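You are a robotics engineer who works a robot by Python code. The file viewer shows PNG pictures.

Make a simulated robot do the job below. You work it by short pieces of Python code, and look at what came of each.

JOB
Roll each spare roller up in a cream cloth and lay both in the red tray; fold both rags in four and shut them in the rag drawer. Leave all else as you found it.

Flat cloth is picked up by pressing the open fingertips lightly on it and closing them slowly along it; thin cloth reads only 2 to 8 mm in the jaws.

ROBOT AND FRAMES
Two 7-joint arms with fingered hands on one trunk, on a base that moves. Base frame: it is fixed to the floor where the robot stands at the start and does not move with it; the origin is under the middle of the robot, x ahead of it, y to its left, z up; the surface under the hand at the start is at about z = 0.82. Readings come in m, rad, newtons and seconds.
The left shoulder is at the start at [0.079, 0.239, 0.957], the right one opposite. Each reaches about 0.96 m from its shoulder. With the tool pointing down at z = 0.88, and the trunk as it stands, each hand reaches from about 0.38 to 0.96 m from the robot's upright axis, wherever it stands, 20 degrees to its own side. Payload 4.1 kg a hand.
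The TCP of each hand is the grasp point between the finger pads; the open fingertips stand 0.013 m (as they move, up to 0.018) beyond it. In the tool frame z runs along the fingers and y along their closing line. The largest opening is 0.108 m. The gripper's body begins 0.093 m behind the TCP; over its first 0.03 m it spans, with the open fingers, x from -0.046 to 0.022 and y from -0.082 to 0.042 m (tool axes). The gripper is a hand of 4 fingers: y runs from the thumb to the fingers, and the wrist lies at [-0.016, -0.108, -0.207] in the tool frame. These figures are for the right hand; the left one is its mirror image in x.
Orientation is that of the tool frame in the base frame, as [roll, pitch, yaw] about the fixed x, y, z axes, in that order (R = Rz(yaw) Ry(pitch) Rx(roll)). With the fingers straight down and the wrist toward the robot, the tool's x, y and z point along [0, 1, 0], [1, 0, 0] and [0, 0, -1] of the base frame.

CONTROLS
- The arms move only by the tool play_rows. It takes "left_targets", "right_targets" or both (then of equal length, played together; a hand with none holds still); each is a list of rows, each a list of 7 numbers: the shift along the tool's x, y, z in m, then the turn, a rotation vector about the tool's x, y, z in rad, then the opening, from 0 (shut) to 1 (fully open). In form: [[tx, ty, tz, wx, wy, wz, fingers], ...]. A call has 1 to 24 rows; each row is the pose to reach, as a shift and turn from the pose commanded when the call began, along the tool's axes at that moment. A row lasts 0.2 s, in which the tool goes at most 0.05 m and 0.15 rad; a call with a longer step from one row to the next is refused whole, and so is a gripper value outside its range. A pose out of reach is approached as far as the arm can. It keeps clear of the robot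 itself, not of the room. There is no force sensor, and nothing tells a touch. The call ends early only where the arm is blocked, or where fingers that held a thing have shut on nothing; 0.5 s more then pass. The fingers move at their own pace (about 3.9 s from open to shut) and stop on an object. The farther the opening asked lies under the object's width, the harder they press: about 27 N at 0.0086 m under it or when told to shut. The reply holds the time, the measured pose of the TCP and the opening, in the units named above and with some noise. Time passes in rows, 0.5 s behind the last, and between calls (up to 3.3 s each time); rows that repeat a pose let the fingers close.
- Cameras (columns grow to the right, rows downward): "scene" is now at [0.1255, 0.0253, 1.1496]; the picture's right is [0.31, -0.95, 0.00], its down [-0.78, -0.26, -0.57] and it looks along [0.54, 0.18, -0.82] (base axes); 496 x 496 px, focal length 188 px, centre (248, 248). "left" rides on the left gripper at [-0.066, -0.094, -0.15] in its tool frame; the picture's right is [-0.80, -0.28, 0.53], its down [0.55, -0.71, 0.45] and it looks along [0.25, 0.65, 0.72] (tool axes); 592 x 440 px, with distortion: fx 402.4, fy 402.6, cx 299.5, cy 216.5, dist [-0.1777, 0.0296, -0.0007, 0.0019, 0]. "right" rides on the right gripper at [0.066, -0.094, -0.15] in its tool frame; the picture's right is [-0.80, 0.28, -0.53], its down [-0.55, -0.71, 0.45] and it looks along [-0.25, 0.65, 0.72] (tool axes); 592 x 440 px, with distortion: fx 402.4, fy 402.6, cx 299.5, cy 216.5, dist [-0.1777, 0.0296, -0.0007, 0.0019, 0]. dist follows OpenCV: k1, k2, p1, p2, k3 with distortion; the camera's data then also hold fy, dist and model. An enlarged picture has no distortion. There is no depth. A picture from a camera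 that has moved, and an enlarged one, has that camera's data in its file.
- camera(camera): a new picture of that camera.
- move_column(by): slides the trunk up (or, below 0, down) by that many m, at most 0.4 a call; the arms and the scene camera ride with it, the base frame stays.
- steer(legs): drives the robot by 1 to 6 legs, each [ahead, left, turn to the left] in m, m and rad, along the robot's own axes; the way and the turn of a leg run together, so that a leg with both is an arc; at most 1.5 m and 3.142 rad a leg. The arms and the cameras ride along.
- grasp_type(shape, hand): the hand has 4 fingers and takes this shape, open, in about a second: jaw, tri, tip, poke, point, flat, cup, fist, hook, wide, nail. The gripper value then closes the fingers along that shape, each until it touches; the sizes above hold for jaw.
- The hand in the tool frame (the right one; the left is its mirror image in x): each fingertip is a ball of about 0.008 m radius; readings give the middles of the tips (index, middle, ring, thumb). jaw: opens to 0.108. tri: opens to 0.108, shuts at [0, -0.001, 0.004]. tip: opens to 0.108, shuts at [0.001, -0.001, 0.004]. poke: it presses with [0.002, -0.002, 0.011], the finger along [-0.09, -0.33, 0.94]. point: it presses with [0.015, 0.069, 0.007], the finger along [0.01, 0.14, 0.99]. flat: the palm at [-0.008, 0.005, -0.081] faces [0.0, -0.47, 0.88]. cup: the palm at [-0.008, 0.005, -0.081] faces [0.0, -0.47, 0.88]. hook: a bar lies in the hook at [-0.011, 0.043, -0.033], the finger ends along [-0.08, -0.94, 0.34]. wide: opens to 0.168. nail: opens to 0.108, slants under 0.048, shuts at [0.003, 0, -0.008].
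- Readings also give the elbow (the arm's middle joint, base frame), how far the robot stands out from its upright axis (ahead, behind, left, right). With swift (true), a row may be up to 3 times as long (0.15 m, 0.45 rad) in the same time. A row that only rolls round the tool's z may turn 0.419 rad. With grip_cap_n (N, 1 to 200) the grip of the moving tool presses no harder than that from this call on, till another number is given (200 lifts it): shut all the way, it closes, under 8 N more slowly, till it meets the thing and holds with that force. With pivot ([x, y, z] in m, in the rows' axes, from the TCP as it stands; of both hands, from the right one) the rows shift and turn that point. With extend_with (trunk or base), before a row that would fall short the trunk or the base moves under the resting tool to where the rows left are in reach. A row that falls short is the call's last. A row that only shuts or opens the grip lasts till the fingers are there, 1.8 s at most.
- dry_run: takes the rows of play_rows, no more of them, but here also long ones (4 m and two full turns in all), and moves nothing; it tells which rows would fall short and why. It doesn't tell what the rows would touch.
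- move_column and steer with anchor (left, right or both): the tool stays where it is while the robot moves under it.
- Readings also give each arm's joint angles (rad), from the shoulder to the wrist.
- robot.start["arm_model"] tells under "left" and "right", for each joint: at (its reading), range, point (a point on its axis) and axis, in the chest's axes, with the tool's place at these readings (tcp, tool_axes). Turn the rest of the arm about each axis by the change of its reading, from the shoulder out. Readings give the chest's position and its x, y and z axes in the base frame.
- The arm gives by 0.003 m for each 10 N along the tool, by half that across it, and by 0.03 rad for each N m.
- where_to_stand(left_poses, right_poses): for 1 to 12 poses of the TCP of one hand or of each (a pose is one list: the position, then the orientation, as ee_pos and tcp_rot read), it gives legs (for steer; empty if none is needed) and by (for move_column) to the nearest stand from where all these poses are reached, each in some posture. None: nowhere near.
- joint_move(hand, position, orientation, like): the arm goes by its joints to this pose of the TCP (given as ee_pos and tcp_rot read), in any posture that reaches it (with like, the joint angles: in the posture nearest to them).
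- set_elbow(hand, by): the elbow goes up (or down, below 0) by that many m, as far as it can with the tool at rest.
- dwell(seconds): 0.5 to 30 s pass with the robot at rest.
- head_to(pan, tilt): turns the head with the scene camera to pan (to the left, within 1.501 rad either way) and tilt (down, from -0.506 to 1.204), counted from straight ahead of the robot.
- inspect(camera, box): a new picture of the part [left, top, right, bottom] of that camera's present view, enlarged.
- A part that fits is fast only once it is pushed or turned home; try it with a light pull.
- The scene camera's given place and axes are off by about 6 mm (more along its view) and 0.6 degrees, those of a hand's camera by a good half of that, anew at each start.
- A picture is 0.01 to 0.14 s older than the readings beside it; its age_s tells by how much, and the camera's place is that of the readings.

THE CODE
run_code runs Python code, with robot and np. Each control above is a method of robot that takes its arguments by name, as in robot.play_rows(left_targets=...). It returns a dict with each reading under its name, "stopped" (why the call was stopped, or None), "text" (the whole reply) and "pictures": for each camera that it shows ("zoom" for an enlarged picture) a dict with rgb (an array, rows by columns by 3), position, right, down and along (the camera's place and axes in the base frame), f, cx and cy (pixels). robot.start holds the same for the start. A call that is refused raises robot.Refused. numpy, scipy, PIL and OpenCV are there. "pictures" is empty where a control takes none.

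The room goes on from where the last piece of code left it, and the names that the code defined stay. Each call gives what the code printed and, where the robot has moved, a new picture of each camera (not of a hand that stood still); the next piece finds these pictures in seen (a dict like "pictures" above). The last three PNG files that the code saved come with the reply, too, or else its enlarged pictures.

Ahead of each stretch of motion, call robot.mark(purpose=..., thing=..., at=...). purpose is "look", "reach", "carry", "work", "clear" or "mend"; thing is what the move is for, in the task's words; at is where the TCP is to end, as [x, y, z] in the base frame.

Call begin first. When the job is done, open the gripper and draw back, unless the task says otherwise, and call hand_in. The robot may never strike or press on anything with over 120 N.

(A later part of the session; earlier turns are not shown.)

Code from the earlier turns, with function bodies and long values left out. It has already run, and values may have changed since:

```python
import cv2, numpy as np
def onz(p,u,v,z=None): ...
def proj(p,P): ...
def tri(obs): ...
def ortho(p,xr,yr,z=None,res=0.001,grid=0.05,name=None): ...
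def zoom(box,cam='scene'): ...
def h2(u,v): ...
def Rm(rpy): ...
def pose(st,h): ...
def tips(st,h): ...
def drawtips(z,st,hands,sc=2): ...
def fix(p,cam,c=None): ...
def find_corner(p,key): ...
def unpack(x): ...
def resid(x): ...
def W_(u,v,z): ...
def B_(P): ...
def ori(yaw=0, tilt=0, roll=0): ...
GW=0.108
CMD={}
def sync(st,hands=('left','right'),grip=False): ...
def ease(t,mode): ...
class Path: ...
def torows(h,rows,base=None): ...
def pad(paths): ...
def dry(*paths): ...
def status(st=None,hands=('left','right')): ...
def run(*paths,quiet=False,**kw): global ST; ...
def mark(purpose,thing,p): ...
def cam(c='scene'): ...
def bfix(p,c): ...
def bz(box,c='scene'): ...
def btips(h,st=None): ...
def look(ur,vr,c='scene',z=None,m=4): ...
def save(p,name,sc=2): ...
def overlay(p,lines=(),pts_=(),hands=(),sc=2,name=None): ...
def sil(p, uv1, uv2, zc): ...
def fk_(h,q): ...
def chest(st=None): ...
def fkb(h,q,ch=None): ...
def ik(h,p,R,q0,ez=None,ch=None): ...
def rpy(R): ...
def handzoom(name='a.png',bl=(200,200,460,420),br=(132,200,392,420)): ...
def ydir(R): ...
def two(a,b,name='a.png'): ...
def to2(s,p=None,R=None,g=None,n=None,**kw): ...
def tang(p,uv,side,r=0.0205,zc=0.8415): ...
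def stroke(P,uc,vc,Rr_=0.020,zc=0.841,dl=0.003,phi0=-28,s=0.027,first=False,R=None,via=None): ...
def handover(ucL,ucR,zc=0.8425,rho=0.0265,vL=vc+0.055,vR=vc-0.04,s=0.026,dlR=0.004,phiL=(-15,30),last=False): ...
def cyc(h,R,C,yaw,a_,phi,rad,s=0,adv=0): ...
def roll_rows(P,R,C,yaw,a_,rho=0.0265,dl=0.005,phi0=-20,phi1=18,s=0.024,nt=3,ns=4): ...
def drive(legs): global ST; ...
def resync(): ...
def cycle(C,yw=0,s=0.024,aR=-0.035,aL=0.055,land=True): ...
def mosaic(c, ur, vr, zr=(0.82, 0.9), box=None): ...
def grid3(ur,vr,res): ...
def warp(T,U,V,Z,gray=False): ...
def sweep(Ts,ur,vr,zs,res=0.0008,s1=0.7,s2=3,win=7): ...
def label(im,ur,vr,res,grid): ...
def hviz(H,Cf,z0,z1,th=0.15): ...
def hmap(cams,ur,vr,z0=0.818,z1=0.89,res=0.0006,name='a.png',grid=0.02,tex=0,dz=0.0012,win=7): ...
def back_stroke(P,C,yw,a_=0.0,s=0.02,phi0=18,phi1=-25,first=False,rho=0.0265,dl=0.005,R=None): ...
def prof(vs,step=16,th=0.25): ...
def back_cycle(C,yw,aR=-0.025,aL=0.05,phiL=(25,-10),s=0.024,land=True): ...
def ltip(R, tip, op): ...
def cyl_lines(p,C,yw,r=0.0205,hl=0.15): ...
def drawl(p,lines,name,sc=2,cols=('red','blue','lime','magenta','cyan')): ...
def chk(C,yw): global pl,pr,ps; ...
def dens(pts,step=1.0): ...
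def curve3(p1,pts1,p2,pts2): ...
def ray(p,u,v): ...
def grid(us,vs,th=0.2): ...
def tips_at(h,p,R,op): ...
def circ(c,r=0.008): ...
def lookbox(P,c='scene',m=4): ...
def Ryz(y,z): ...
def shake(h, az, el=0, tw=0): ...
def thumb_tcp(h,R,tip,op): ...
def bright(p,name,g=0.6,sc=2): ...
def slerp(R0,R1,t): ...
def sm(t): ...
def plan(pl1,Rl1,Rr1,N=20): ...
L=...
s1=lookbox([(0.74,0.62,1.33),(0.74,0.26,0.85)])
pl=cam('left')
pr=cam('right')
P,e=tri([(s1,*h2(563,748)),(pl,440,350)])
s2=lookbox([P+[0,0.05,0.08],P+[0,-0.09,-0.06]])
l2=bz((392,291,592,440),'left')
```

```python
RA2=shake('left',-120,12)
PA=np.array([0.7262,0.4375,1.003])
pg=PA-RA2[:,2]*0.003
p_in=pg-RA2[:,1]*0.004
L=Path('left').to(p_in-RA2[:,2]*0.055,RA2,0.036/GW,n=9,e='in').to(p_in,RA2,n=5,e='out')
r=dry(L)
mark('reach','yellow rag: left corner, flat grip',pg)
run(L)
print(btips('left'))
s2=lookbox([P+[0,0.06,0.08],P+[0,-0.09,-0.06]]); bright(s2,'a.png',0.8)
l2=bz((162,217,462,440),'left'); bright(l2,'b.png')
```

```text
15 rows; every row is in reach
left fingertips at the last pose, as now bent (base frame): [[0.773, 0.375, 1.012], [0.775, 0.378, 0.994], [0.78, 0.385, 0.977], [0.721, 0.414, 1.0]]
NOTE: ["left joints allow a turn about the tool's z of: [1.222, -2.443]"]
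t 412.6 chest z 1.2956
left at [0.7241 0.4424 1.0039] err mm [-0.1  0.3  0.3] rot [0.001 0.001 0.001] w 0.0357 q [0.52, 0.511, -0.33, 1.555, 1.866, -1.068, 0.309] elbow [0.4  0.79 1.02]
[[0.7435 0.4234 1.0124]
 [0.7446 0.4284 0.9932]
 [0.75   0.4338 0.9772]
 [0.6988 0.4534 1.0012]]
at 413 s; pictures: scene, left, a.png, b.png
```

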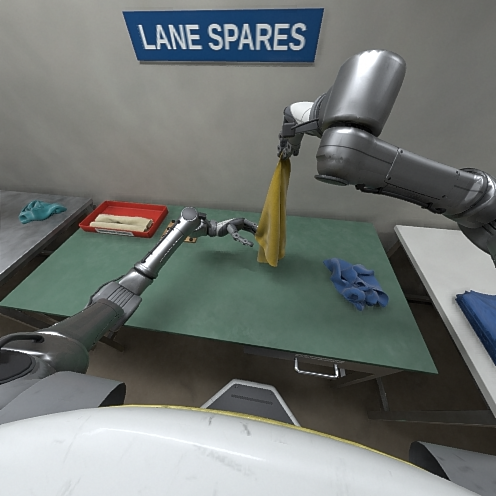

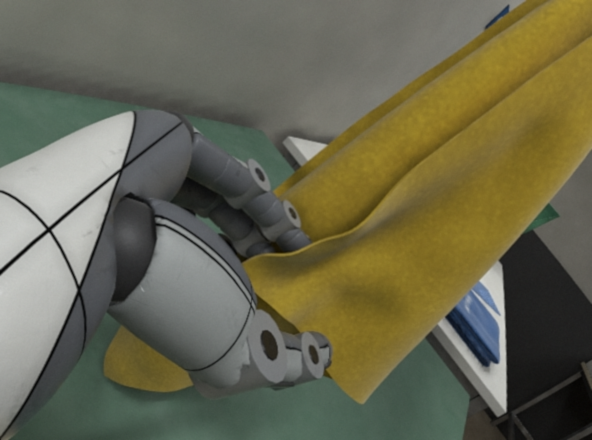

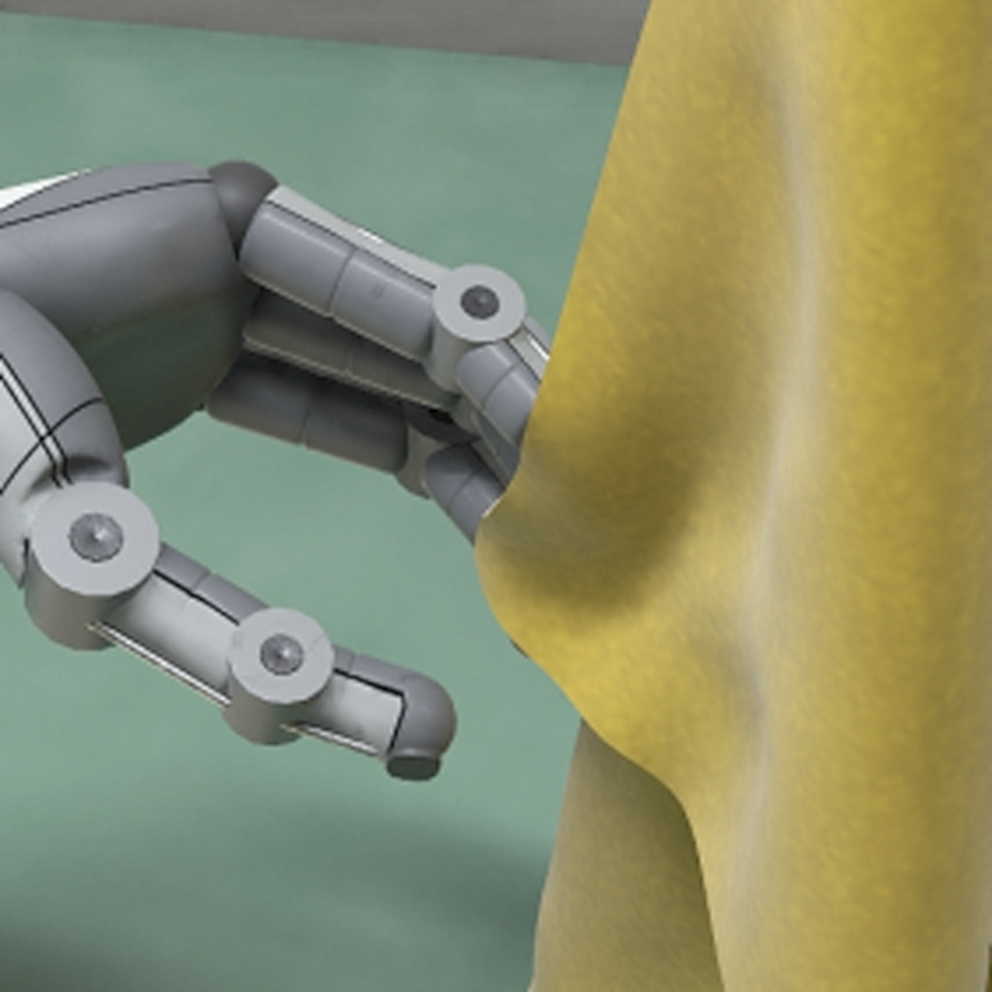

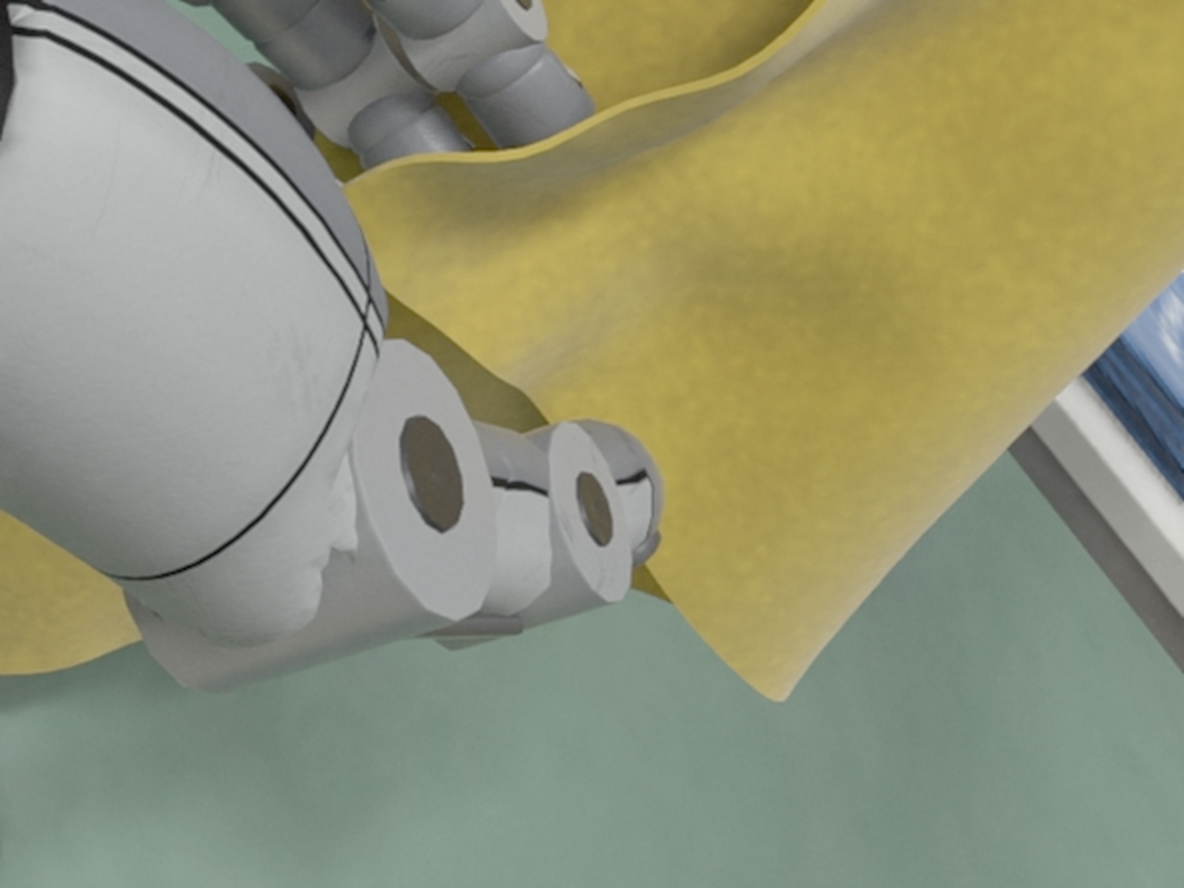

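```python
L=Path('left').to(pg+RA2[:,2]*0.003+RA2[:,1]*0.001,RA2,0.0,n=7,e='lin').hold(3)
run(L,grip_cap_n=16)
print(btips('left'))
s2=lookbox([P+[0,0.06,0.08],P+[0,-0.09,-0.06]]); bright(s2,'a.png',0.8)
l2=bz((162,217,462,440),'left'); bright(l2,'b.png')
```

```text
NOTE: ["left joints allow a turn about the tool's z of: [1.222, -2.443]"]
t 419.6 chest z 1.2956
left at [0.7271 0.4372 1.0033] err mm [0.  0.2 0.3] rot [0.001 0.001 0.001] w 0.0 q [0.529, 0.501, -0.335, 1.543, 1.859, -1.065, 0.309] elbow [0.41 0.78 1.02]
[[0.7273 0.4297 1.0095]
 [0.7303 0.4317 0.9935]
 [0.7296 0.4413 0.977 ]
 [0.7193 0.4374 1.0031]]
at 420 s; pictures: scene, left, a.png, b.png
```

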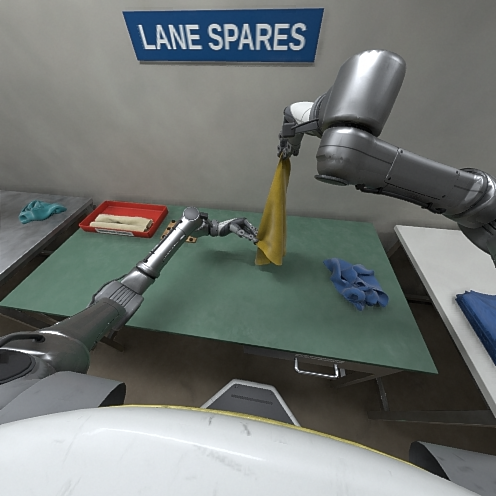

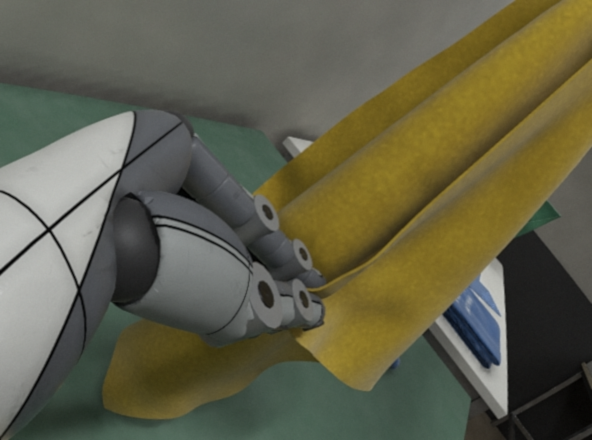

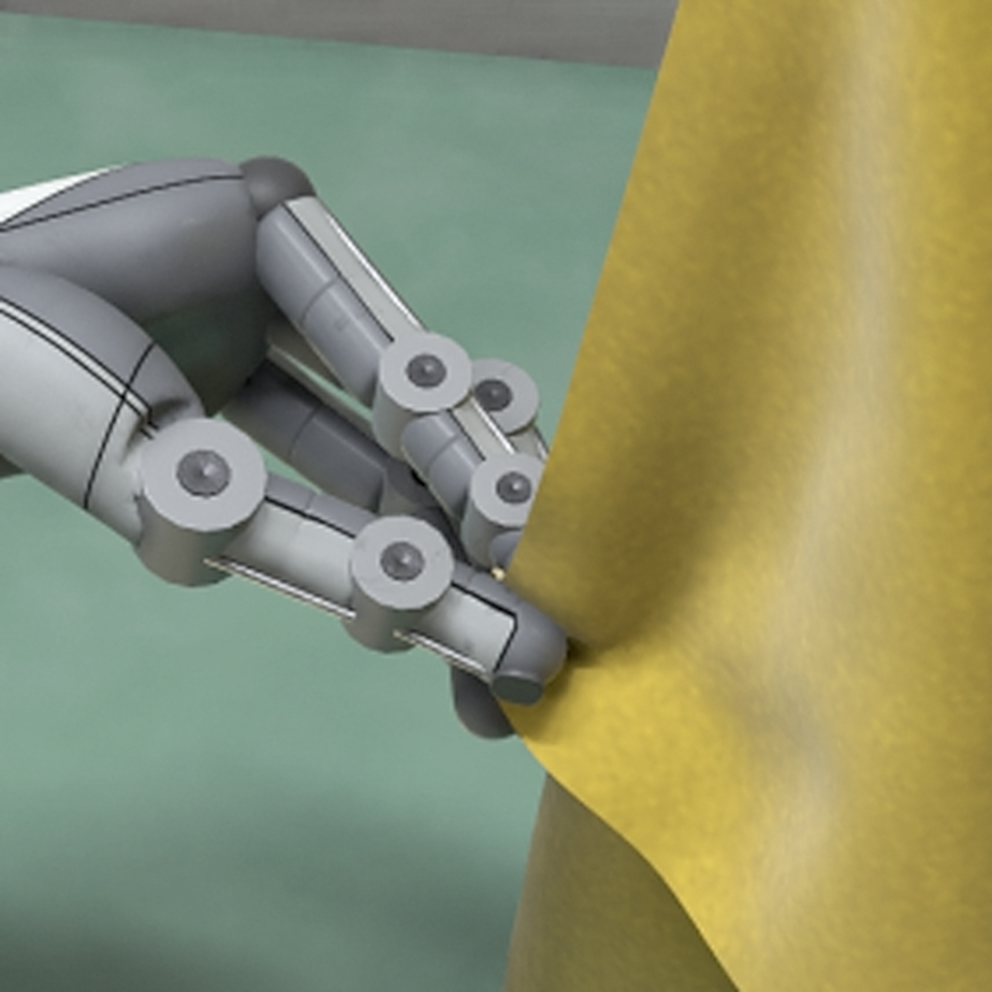

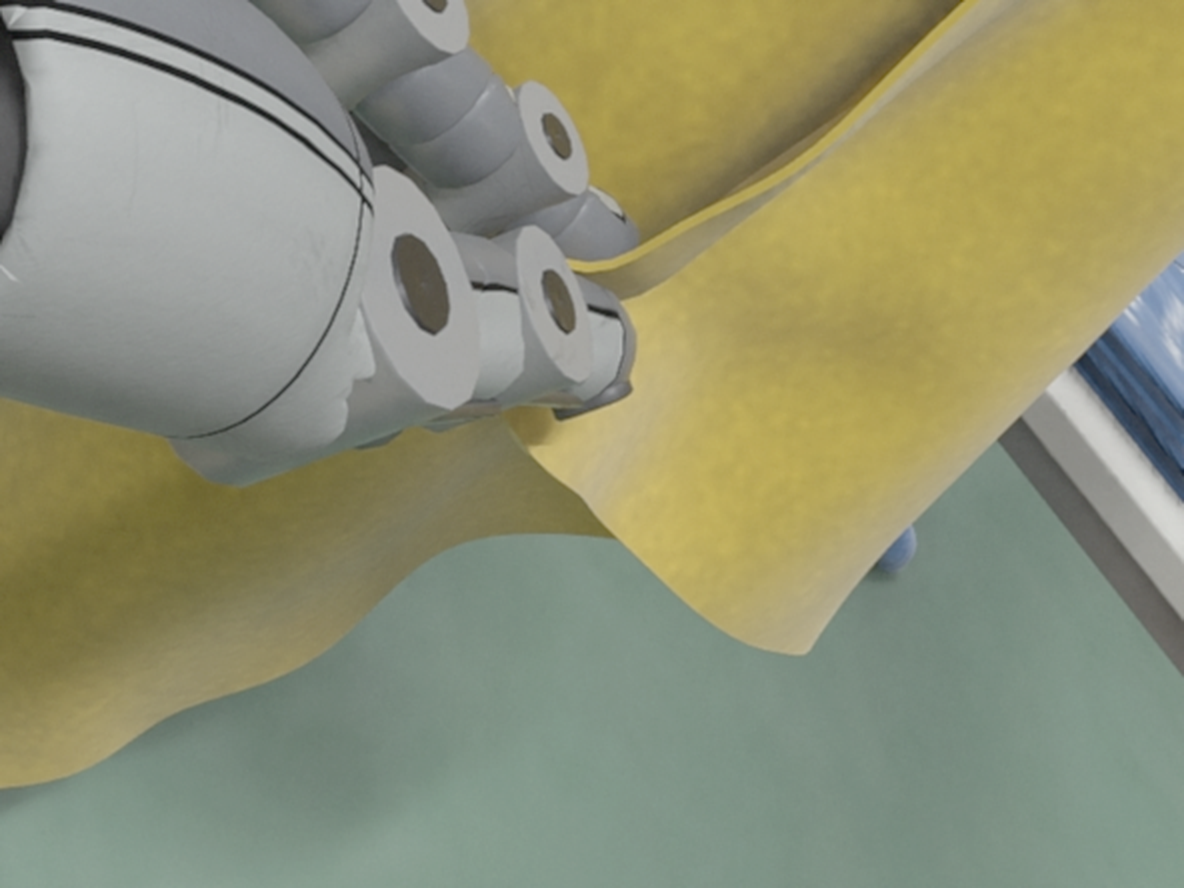

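```python
pl0,Rl0=np.array(CMD['left'][0]),CMD['left'][1]; pr0,Rr0=np.array(CMD['right'][0]),CMD['right'][1]
def spread(mid1,sep,Rl1,Rr1,N=18,dip=0.025):
    mid0=(pl0+pr0)/2; rel0=pl0-pr0; r0=np.linalg.norm(rel0); e0=rel0/r0; e1=np.array([0,1.,0])
    ang=np.arccos(e0@e1)
    L=Path('left');Rr=Path('right')
    for i in range(1,N+1):
        t=0.6*sm(i/N)+0.4*i/N
        e=(np.sin((1-t)*ang)*e0+np.sin(t*ang)*e1)/np.sin(ang); r=r0+(sep-r0)*t-dip*np.sin(np.pi*t)**0.7
        m=mid0+(np.asarray(mid1)-mid0)*t
        L.add(m+e*r/2,slerp(Rl0,Rl1,t)); Rr.add(m-e*r/2,slerp(Rr0,Rr1,t))
    return L,Rr
L,Rr=spread((0.70,0.43,1.21),0.296,ori(-8,15),ori(8,15),N=20)
r=dry(L,Rr)
```

```text
20 rows; every row is in reach
left fingertips at the last pose, as now bent (base frame): [[0.737, 0.527, 1.206], [0.742, 0.543, 1.207], [0.739, 0.562, 1.209], [0.728, 0.535, 1.205]]
right fingertips at the last pose, as now bent (base frame): [[0.721, 0.251, 1.207], [0.72, 0.231, 1.206], [0.718, 0.213, 1.211], [0.713, 0.242, 1.207]]
at 420 s; pictures: scene
```

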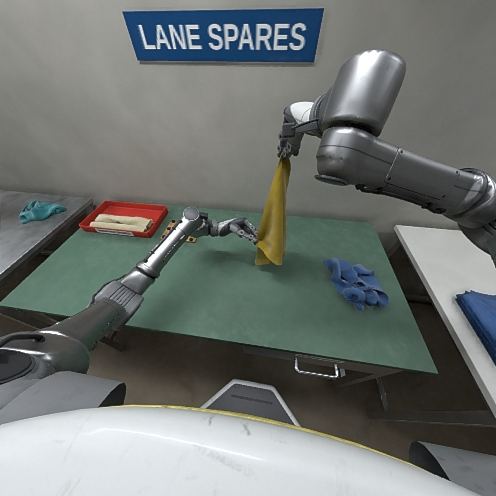

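```python
mark('work','yellow rag: spread it by two corners',L.rows[-1][0])
run(L,Rr)
s1=lookbox([(0.70,0.66,1.26),(0.70,0.20,0.82)]); save(s1,'a.png',2)
pl=cam('left');pr=cam('right')
two(pl,pr,'b.png')
```

```text
NOTE: ["left joints allow a turn about the tool's z of: [4.363, -1.396]", "right joints allow a turn about the tool's z of: [1.396, -4.363]"]
t 424.1 chest z 1.2948
left at [0.6995 0.5788 1.21  ] err mm [-0.5  0.8  0. ] rot [ 0.     0.    -0.002] w 0.0 q [0.908, 1.014, -0.611, 2.442, 0.726, -1.651, 1.157] elbow [0.45 0.9  1.22]
right at [0.6996 0.2826 1.21  ] err mm [-0.4  0.6  0. ] rot [-0.002 -0.    -0.   ] w 0.0 q [1.159, 0.908, -0.906, 2.4, 0.684, -1.686, 1.367] elbow [ 0.5  -0.07  1.26]
at 425 s; pictures: scene, right, left, a.png, b.png
```

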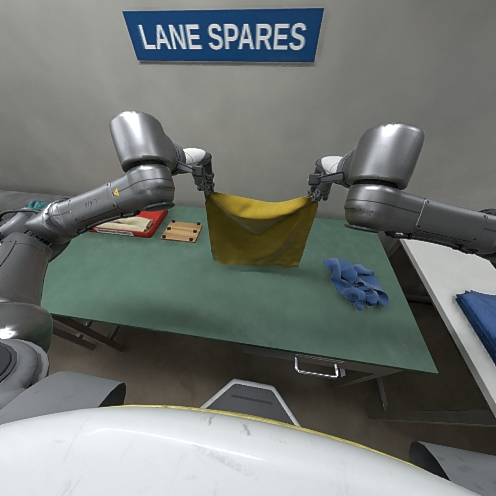

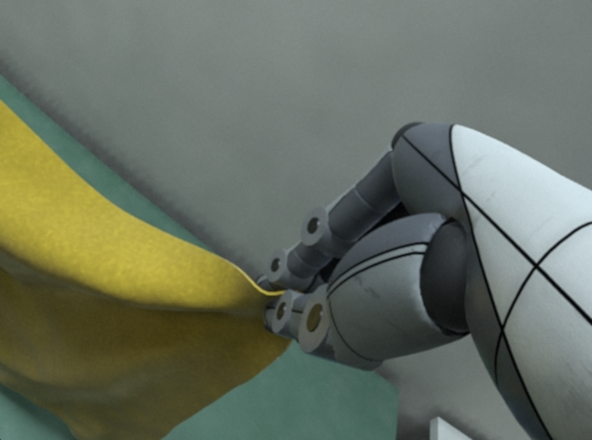

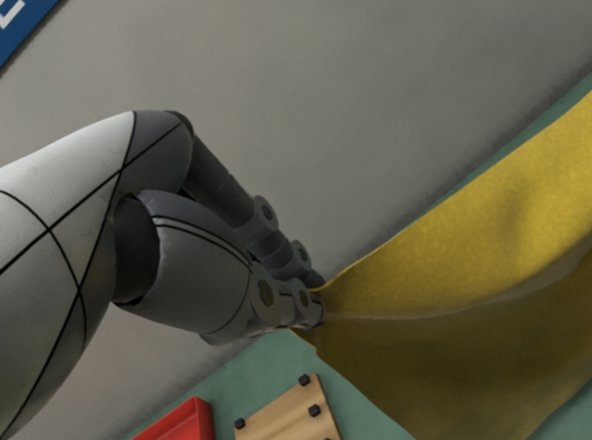

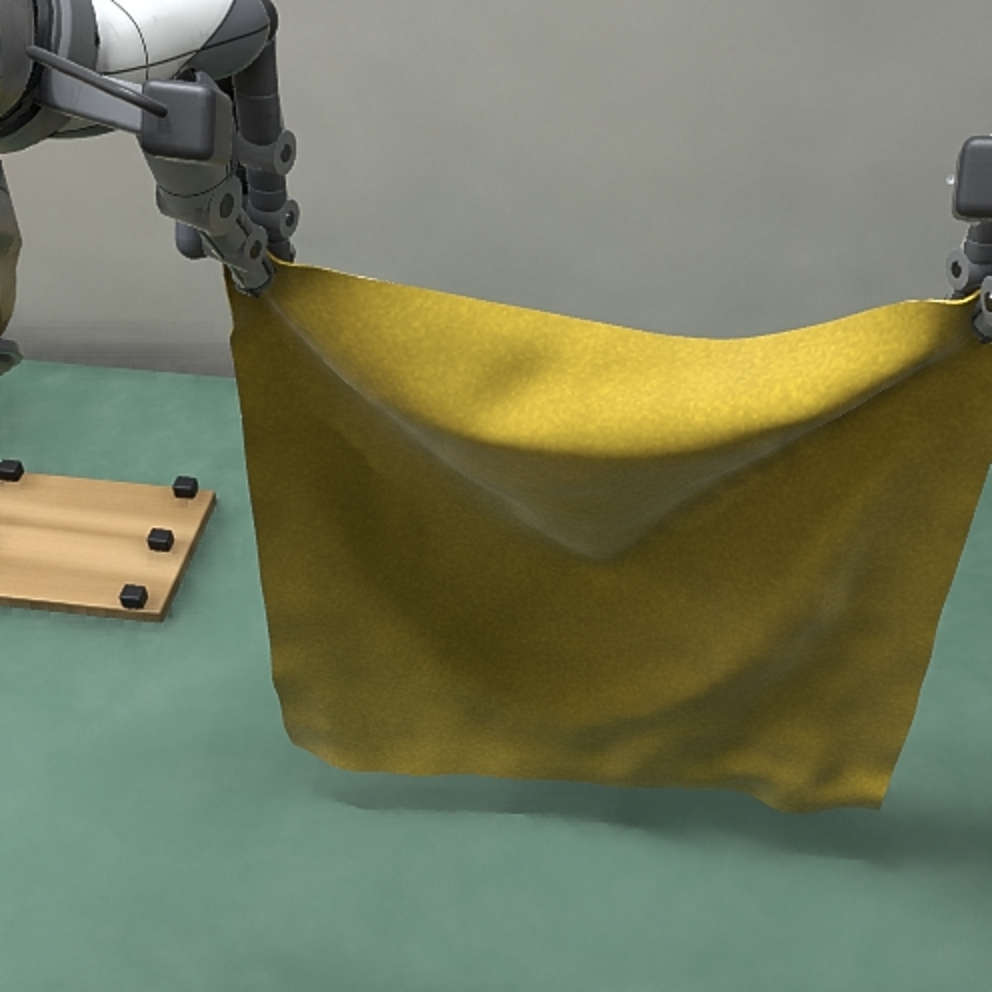

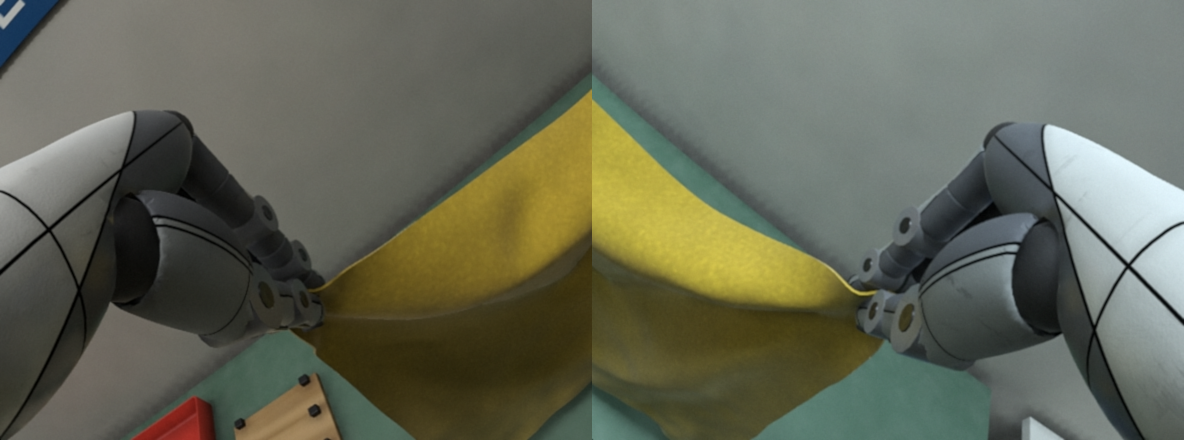

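```python
def onu(p,x,y,u):
    o,d=ray(p,x,y); return o+d*(u-o[0])/d[0]
for u in (0.69,0.705,0.72):
    print(u,[np.round(onu(s1,*h2(*q),u),4) for q in ((290,740),(340,768),(600,785),(800,812),(881,808))])
print([np.round(onu(s1,*h2(*q),0.72),4) for q in ((300,265),(500,305),(720,340),(900,302))])
print(tri([(s1,*h2(715,340)),(pr,110,203)]))
s2=lookbox([(0.70,0.63,0.95),(0.70,0.23,0.82)]); bright(s2,'a.png',0.8)
```

```text
0.69 [array([0.69  , 0.6074, 0.8929]), array([0.69  , 0.5799, 0.8706]), array([0.69  , 0.4244, 0.8841]), array([0.69  , 0.3093, 0.8806]), array([0.69  , 0.2662, 0.8935])]
0.705 [array([0.705 , 0.6144, 0.8723]), array([0.705 , 0.586 , 0.8493]), array([0.705 , 0.4252, 0.8633]), array([0.705 , 0.3062, 0.8596]), array([0.705 , 0.2617, 0.8729])]
0.72 [array([0.72  , 0.6214, 0.8517]), array([0.72 , 0.592, 0.828]), array([0.72  , 0.426 , 0.8424]), array([0.72  , 0.3032, 0.8386]), array([0.72  , 0.2572, 0.8524])]
[array([0.72  , 0.5684, 1.1926]), array([0.72  , 0.4823, 1.181 ]), array([0.72  , 0.3878, 1.1727]), array([0.72  , 0.3178, 1.198 ])]
(array([0.7294, 0.3886, 1.1643]), [0.001693261764491023, 0.001693261764491207])
at 425 s; pictures: a.png
```

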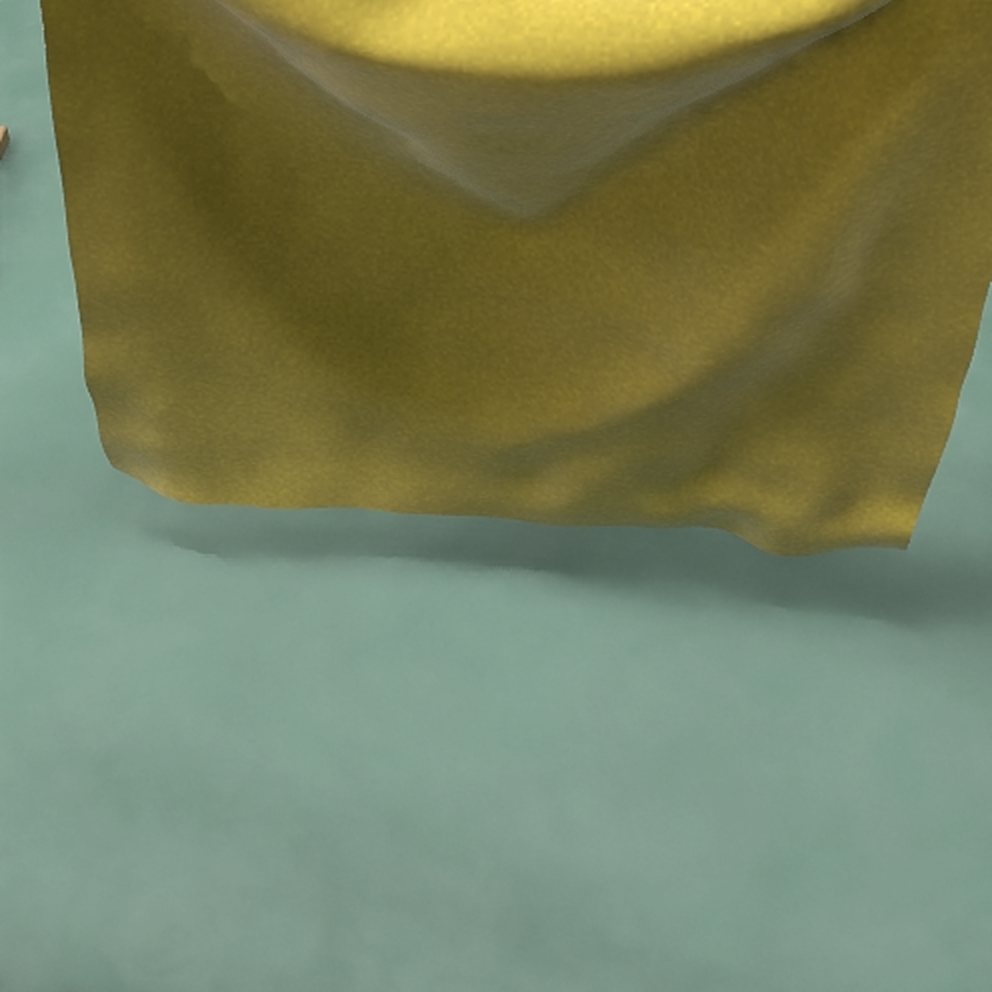

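```python
def both(seq,vc,sep,yaw=8):
    # seq: rows of (u,z,tilt[,sep])
    L=Path('left');Rr=Path('right')
    for q in seq:
        s=q[3] if len(q)>3 else sep
        L.add(np.array([q[0],vc+s/2,q[1]]),ori(-yaw,q[2])); Rr.add(np.array([q[0],vc-s/2,q[1]]),ori(yaw,q[2]))
    return L,Rr
seq=[(0.700,1.204,15,0.301),(0.702,1.190,14,0.307),(0.710,1.172,12,0.311),(0.728,1.153,10)]
for k in range(1,9): seq.append((0.728+0.0235*k,1.153-0.021*k,10-1.0*k))
seq+=[(0.922,0.974,3),(0.912,0.971,5)]
uf=0.872
for a in (8,-2,-12,-22,-32,-42,-51,-58,-63):
    seq.append((uf+0.143*np.sin(np.radians(a)),0.828+0.143*np.cos(np.radians(a)),min(30,8+(8-a)*0.33)))
for q in seq: print(np.round(q,3))
L,Rr=both(seq,0.43,0.311)
r=dry(L,Rr)
```

```text
[ 0.7    1.204 15.     0.301]
[ 0.702  1.19  14.     0.307]
[ 0.71   1.172 12.     0.311]
[ 0.728  1.153 10.   ]
[0.752 1.132 9.   ]
[0.775 1.111 8.   ]
[0.798 1.09  7.   ]
[0.822 1.069 6.   ]
[0.845 1.048 5.   ]
[0.869 1.027 4.   ]
[0.892 1.006 3.   ]
[0.916 0.985 2.   ]
[0.922 0.974 3.   ]
[0.912 0.971 5.   ]
[0.892 0.97  8.   ]
[ 0.867  0.971 11.3  ]
[ 0.842  0.968 14.6  ]
[ 0.818  0.961 17.9  ]
[ 0.796  0.949 21.2  ]
[ 0.776  0.934 24.5  ]
[ 0.761  0.918 27.47 ]
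[ 0.751  0.904 29.78 ]
[ 0.745  0.893 30.   ]
23 rows; every row is in reach
left fingertips at the last pose, as now bent (base frame): [[0.783, 0.532, 0.891], [0.786, 0.548, 0.891], [0.785, 0.566, 0.892], [0.774, 0.539, 0.886]]
right fingertips at the last pose, as now bent (base frame): [[0.767, 0.241, 0.892], [0.765, 0.22, 0.89], [0.762, 0.202, 0.894], [0.759, 0.231, 0.89]]
at 425 s; pictures: scene
```

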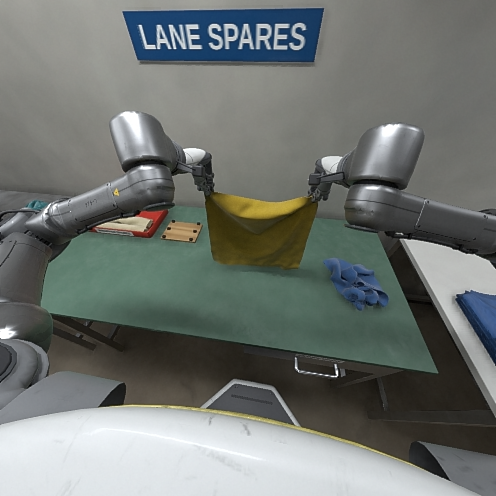

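```python
mark('work','yellow rag: first fold',(0.73,0.585,0.845))
L,Rr=both(seq[:13],0.43,0.311)
run(L,Rr)
s1=lookbox([(0.66,0.65,0.82),(0.66,0.21,0.82),(0.92,0.43,1.0)]); save(s1,'a.png',2)
pl=cam('left');pr=cam('right')
two(pl,pr,'b.png')
```

```text
NOTE: ["left joints allow a turn about the tool's z of: [1.222, -1.571]", "right joints allow a turn about the tool's z of: [1.396, -1.222]"]
t 428.6 chest z 1.2956
left at [0.9214 0.5862 0.9741] err mm [-0.6  0.7  0.1] rot [-0.001  0.005 -0.002] w 0.0 q [0.939, 0.651, -0.869, 1.396, 0.66, -1.084, 0.74] elbow [0.51 0.79 1.14]
right at [0.9214 0.2748 0.9747] err mm [-0.6  0.3  0.7] rot [-0.002  0.001 -0.   ] w 0.0 q [1.089, 0.578, -1.108, 1.354, 0.67, -1.045, 0.948] elbow [0.53 0.03 1.18]
at 429 s; pictures: scene, right, left, a.png, b.png
```

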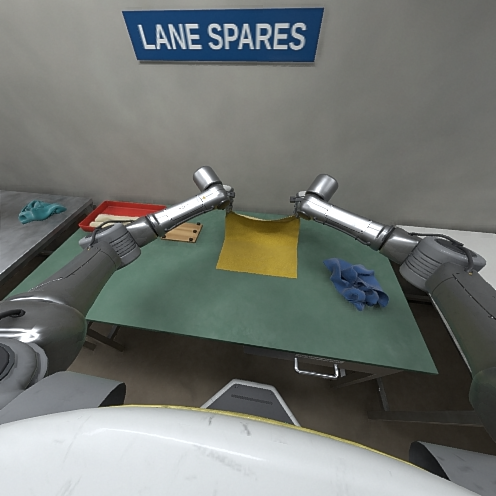

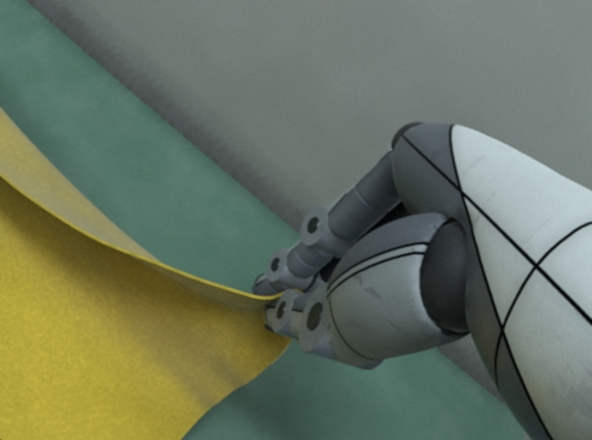

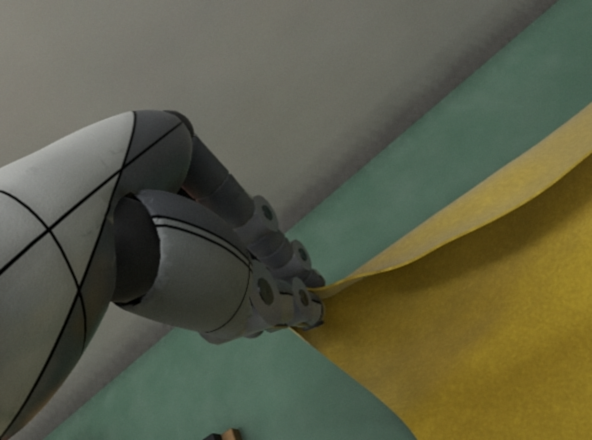

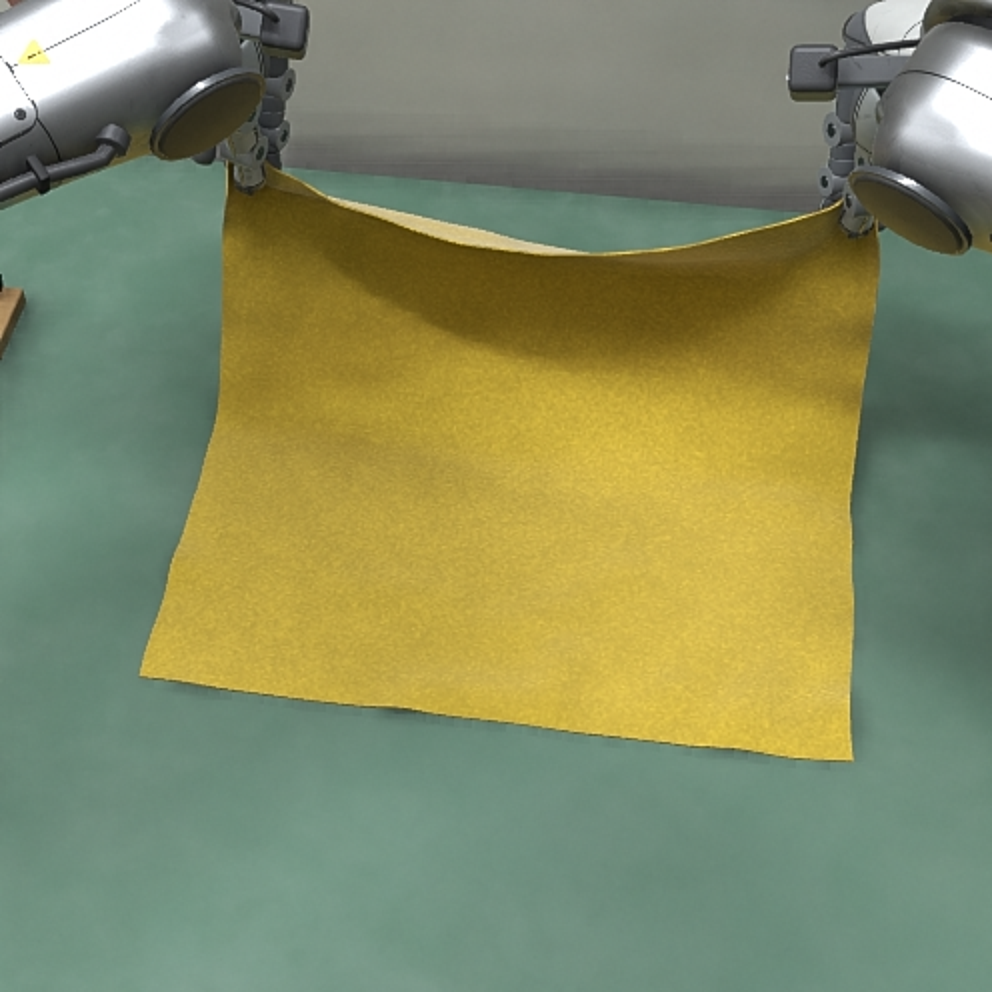

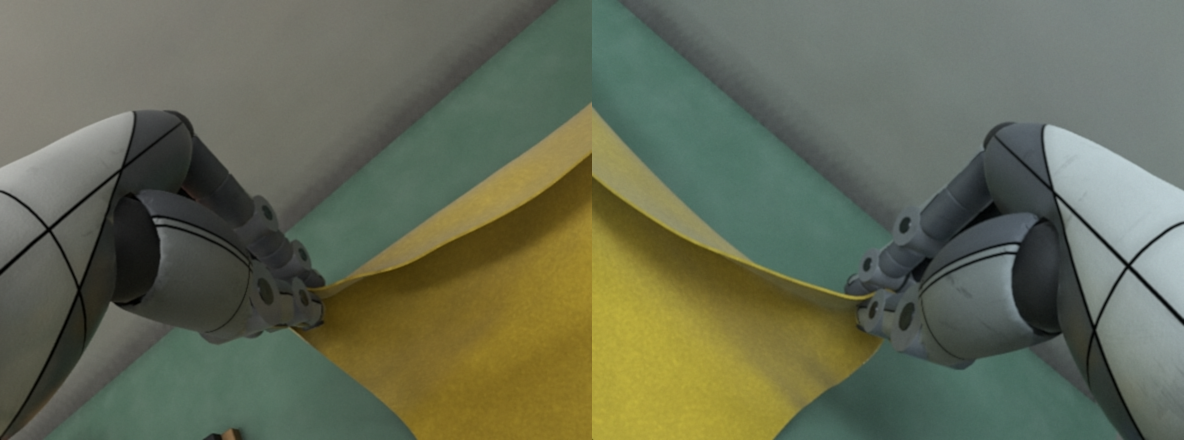

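```python
cL=onz(s1,*h2(139,676),0.823); cR=onz(s1,*h2(853,761),0.823); print(cL,cR,np.linalg.norm(cL-cR),onz(s1,*h2(500,722),0.823))
print(onz(s1,*h2(200,490),0.823),onz(s1,*h2(852,560),0.823))
ue=(cL[0]+cR[0])/2; vc=(cL[1]+cR[1])/2
uf=ue+0.168
seq2=[(0.912,0.971,5,0.313),(0.892,0.971,8,0.315)]
for a in (-2,-12,-22,-32,-42,-51,-58,-63):
    seq2.append((uf+0.146*np.sin(np.radians(a)),0.826+0.146*np.cos(np.radians(a)),min(30,8+(8-a)*0.33),0.318))
print(np.round(seq2,3))
L,Rr=both(seq2,0.43,0.318)
run(L,Rr)
s1=lookbox([(0.66,0.65,0.82),(0.66,0.21,0.82),(0.9,0.43,0.9)]); save(s1,'a.png',2)
pl=cam('left');pr=cam('right')
two(pl,pr,'b.png')
```

```text
[0.6973 0.6084 0.823 ] [0.6978 0.2559 0.823 ] 0.35254407835050594 [0.6958 0.4264 0.823 ]
[0.823  0.6068 0.823 ] [0.8237 0.2529 0.823 ]
[[ 0.912  0.971  5.     0.313]
 [ 0.892  0.971  8.     0.315]
 [ 0.86   0.972 11.3    0.318]
 [ 0.835  0.969 14.6    0.318]
 [ 0.811  0.961 17.9    0.318]
 [ 0.788  0.95  21.2    0.318]
 [ 0.768  0.934 24.5    0.318]
 [ 0.752  0.918 27.47   0.318]
 [ 0.742  0.903 29.78   0.318]
 [ 0.735  0.892 30.     0.318]]
NOTE: ["left joints allow a turn about the tool's z of: [5.76, -1.745]", "right joints allow a turn about the tool's z of: [2.094, -6.109]"]
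t 432.0 chest z 1.2953
left at [0.7355 0.5892 0.8927] err mm [0.1 0.2 0.4] rot [-0.001  0.004 -0.001] w 0.0 q [0.216, 0.684, -0.766, 1.901, -0.389, -0.798, 1.187] elbow [0.29 0.85 1.  ]
right at [0.7353 0.2711 0.8925] err mm [-0.1  0.1  0.2] rot [-0.003 -0.003 -0.003] w 0.0 q [0.478, 0.689, -1.127, 1.861, -0.473, -1.005, 1.485] elbow [ 0.36 -0.06  1.03]
at 432 s; pictures: scene, right, left, a.png, b.png
```

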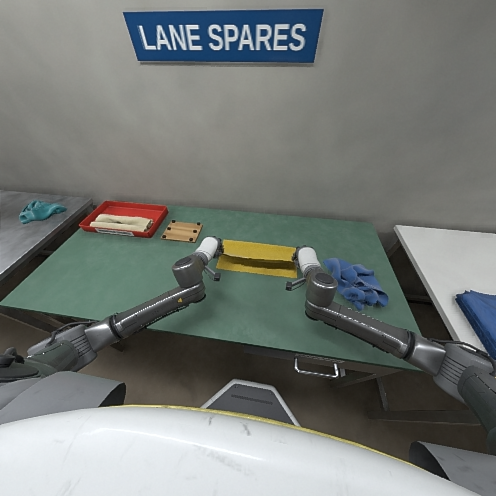

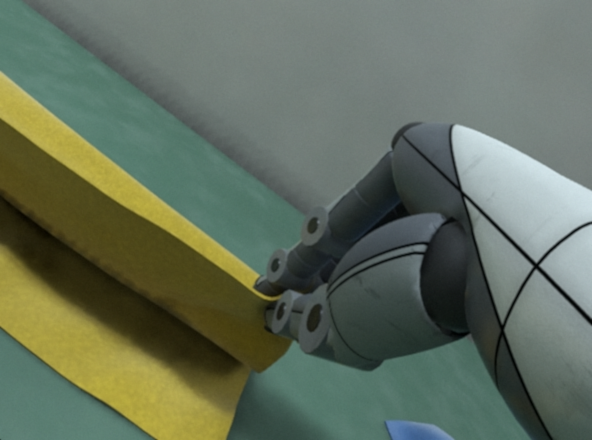

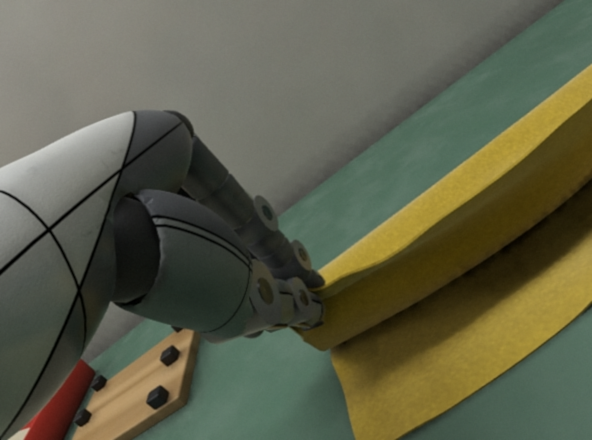

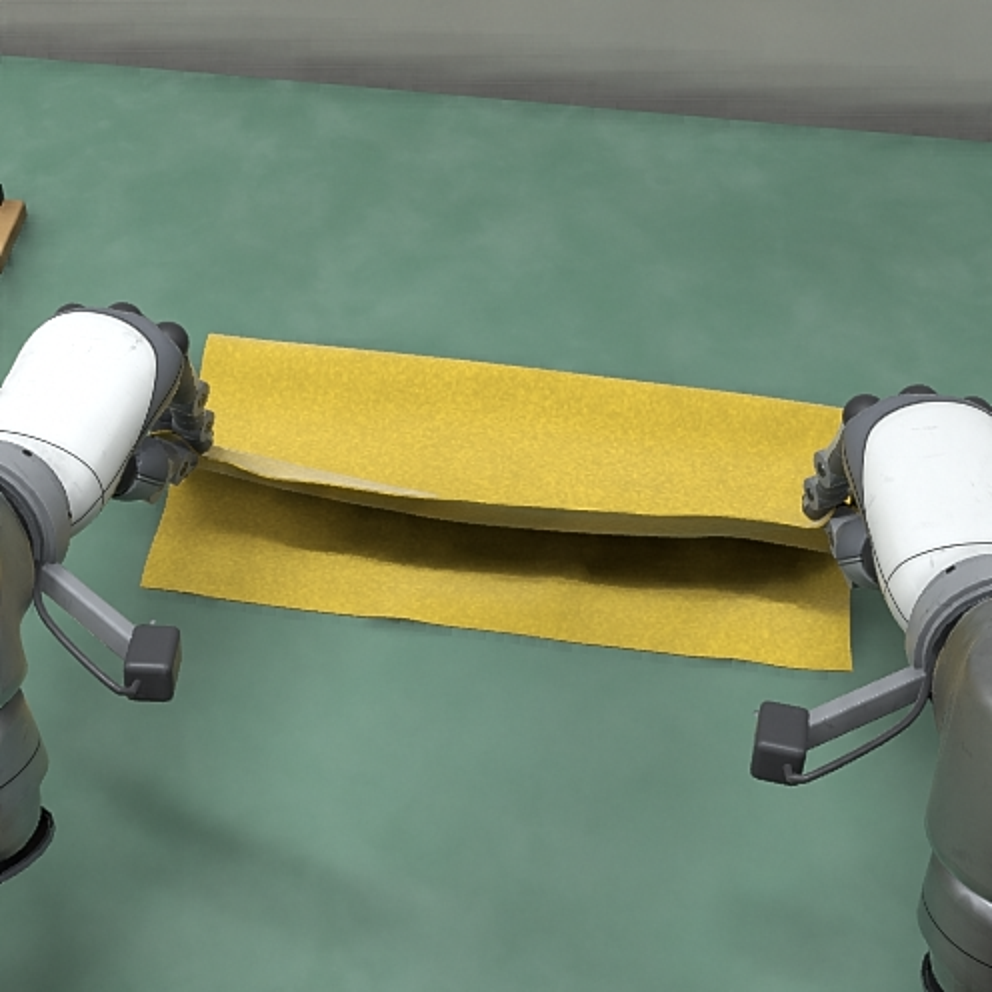

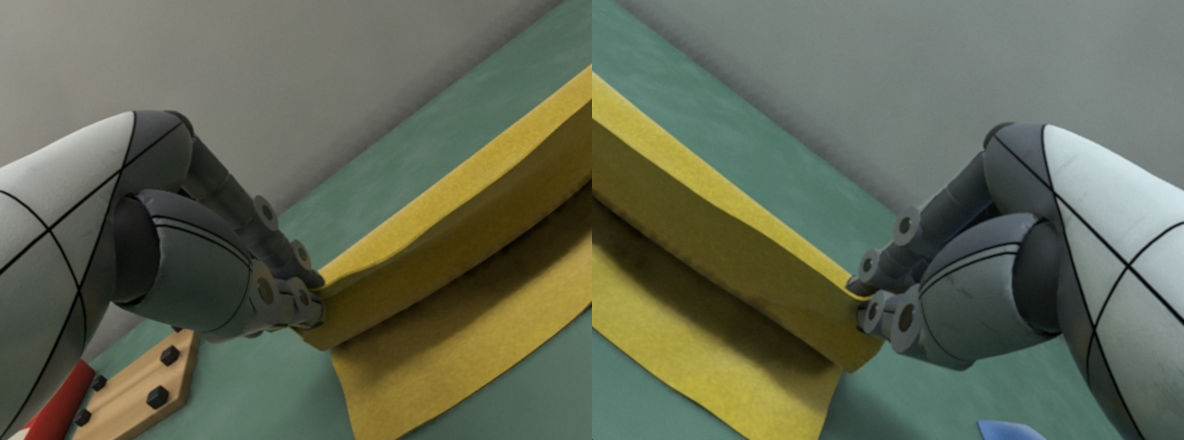

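```python
seq3=[(0.731,0.884,31),(0.725,0.871,32),(0.722,0.858,33),(0.7215,0.850,34),(0.7215,0.847,34)]
L,Rr=both(seq3,0.430,0.318)
run(L,Rr)
s1=lookbox([(0.66,0.65,0.82),(0.66,0.21,0.82),(0.9,0.43,0.9)]); save(s1,'a.png',2)
pl=cam('left');pr=cam('right')
two(pl,pr,'b.png')
print(btips('left'),btips('right'))
```

```text
NOTE: ["left joints allow a turn about the tool's z of: [5.76, -1.396]", "right joints allow a turn about the tool's z of: [1.745, -5.934]"]
t 433.5 chest z 1.2958
left at [0.7214 0.5894 0.8475] err mm [-0.1  0.4  0.5] rot [ 0.001 -0.     0.001] w 0.0 q [0.093, 0.579, -0.693, 1.758, -0.661, -0.602, 1.297] elbow [0.24 0.82 0.97]
right at [0.721  0.271  0.8476] err mm [-0.5 -0.   0.6] rot [-0.001  0.002 -0.001] w 0.0 q [0.382, 0.646, -1.124, 1.73, -0.712, -0.897, 1.63] elbow [ 0.33 -0.05  1.  ]
[[0.7264 0.5812 0.8455]
 [0.7293 0.5987 0.8452]
 [0.7257 0.6157 0.847 ]
 [0.7182 0.5889 0.8398]] [[0.7257 0.2823 0.8464]
 [0.726  0.2624 0.8438]
 [0.7247 0.2446 0.8475]
 [0.7188 0.273  0.8437]]
at 434 s; pictures: scene, right, left, a.png, b.png
```

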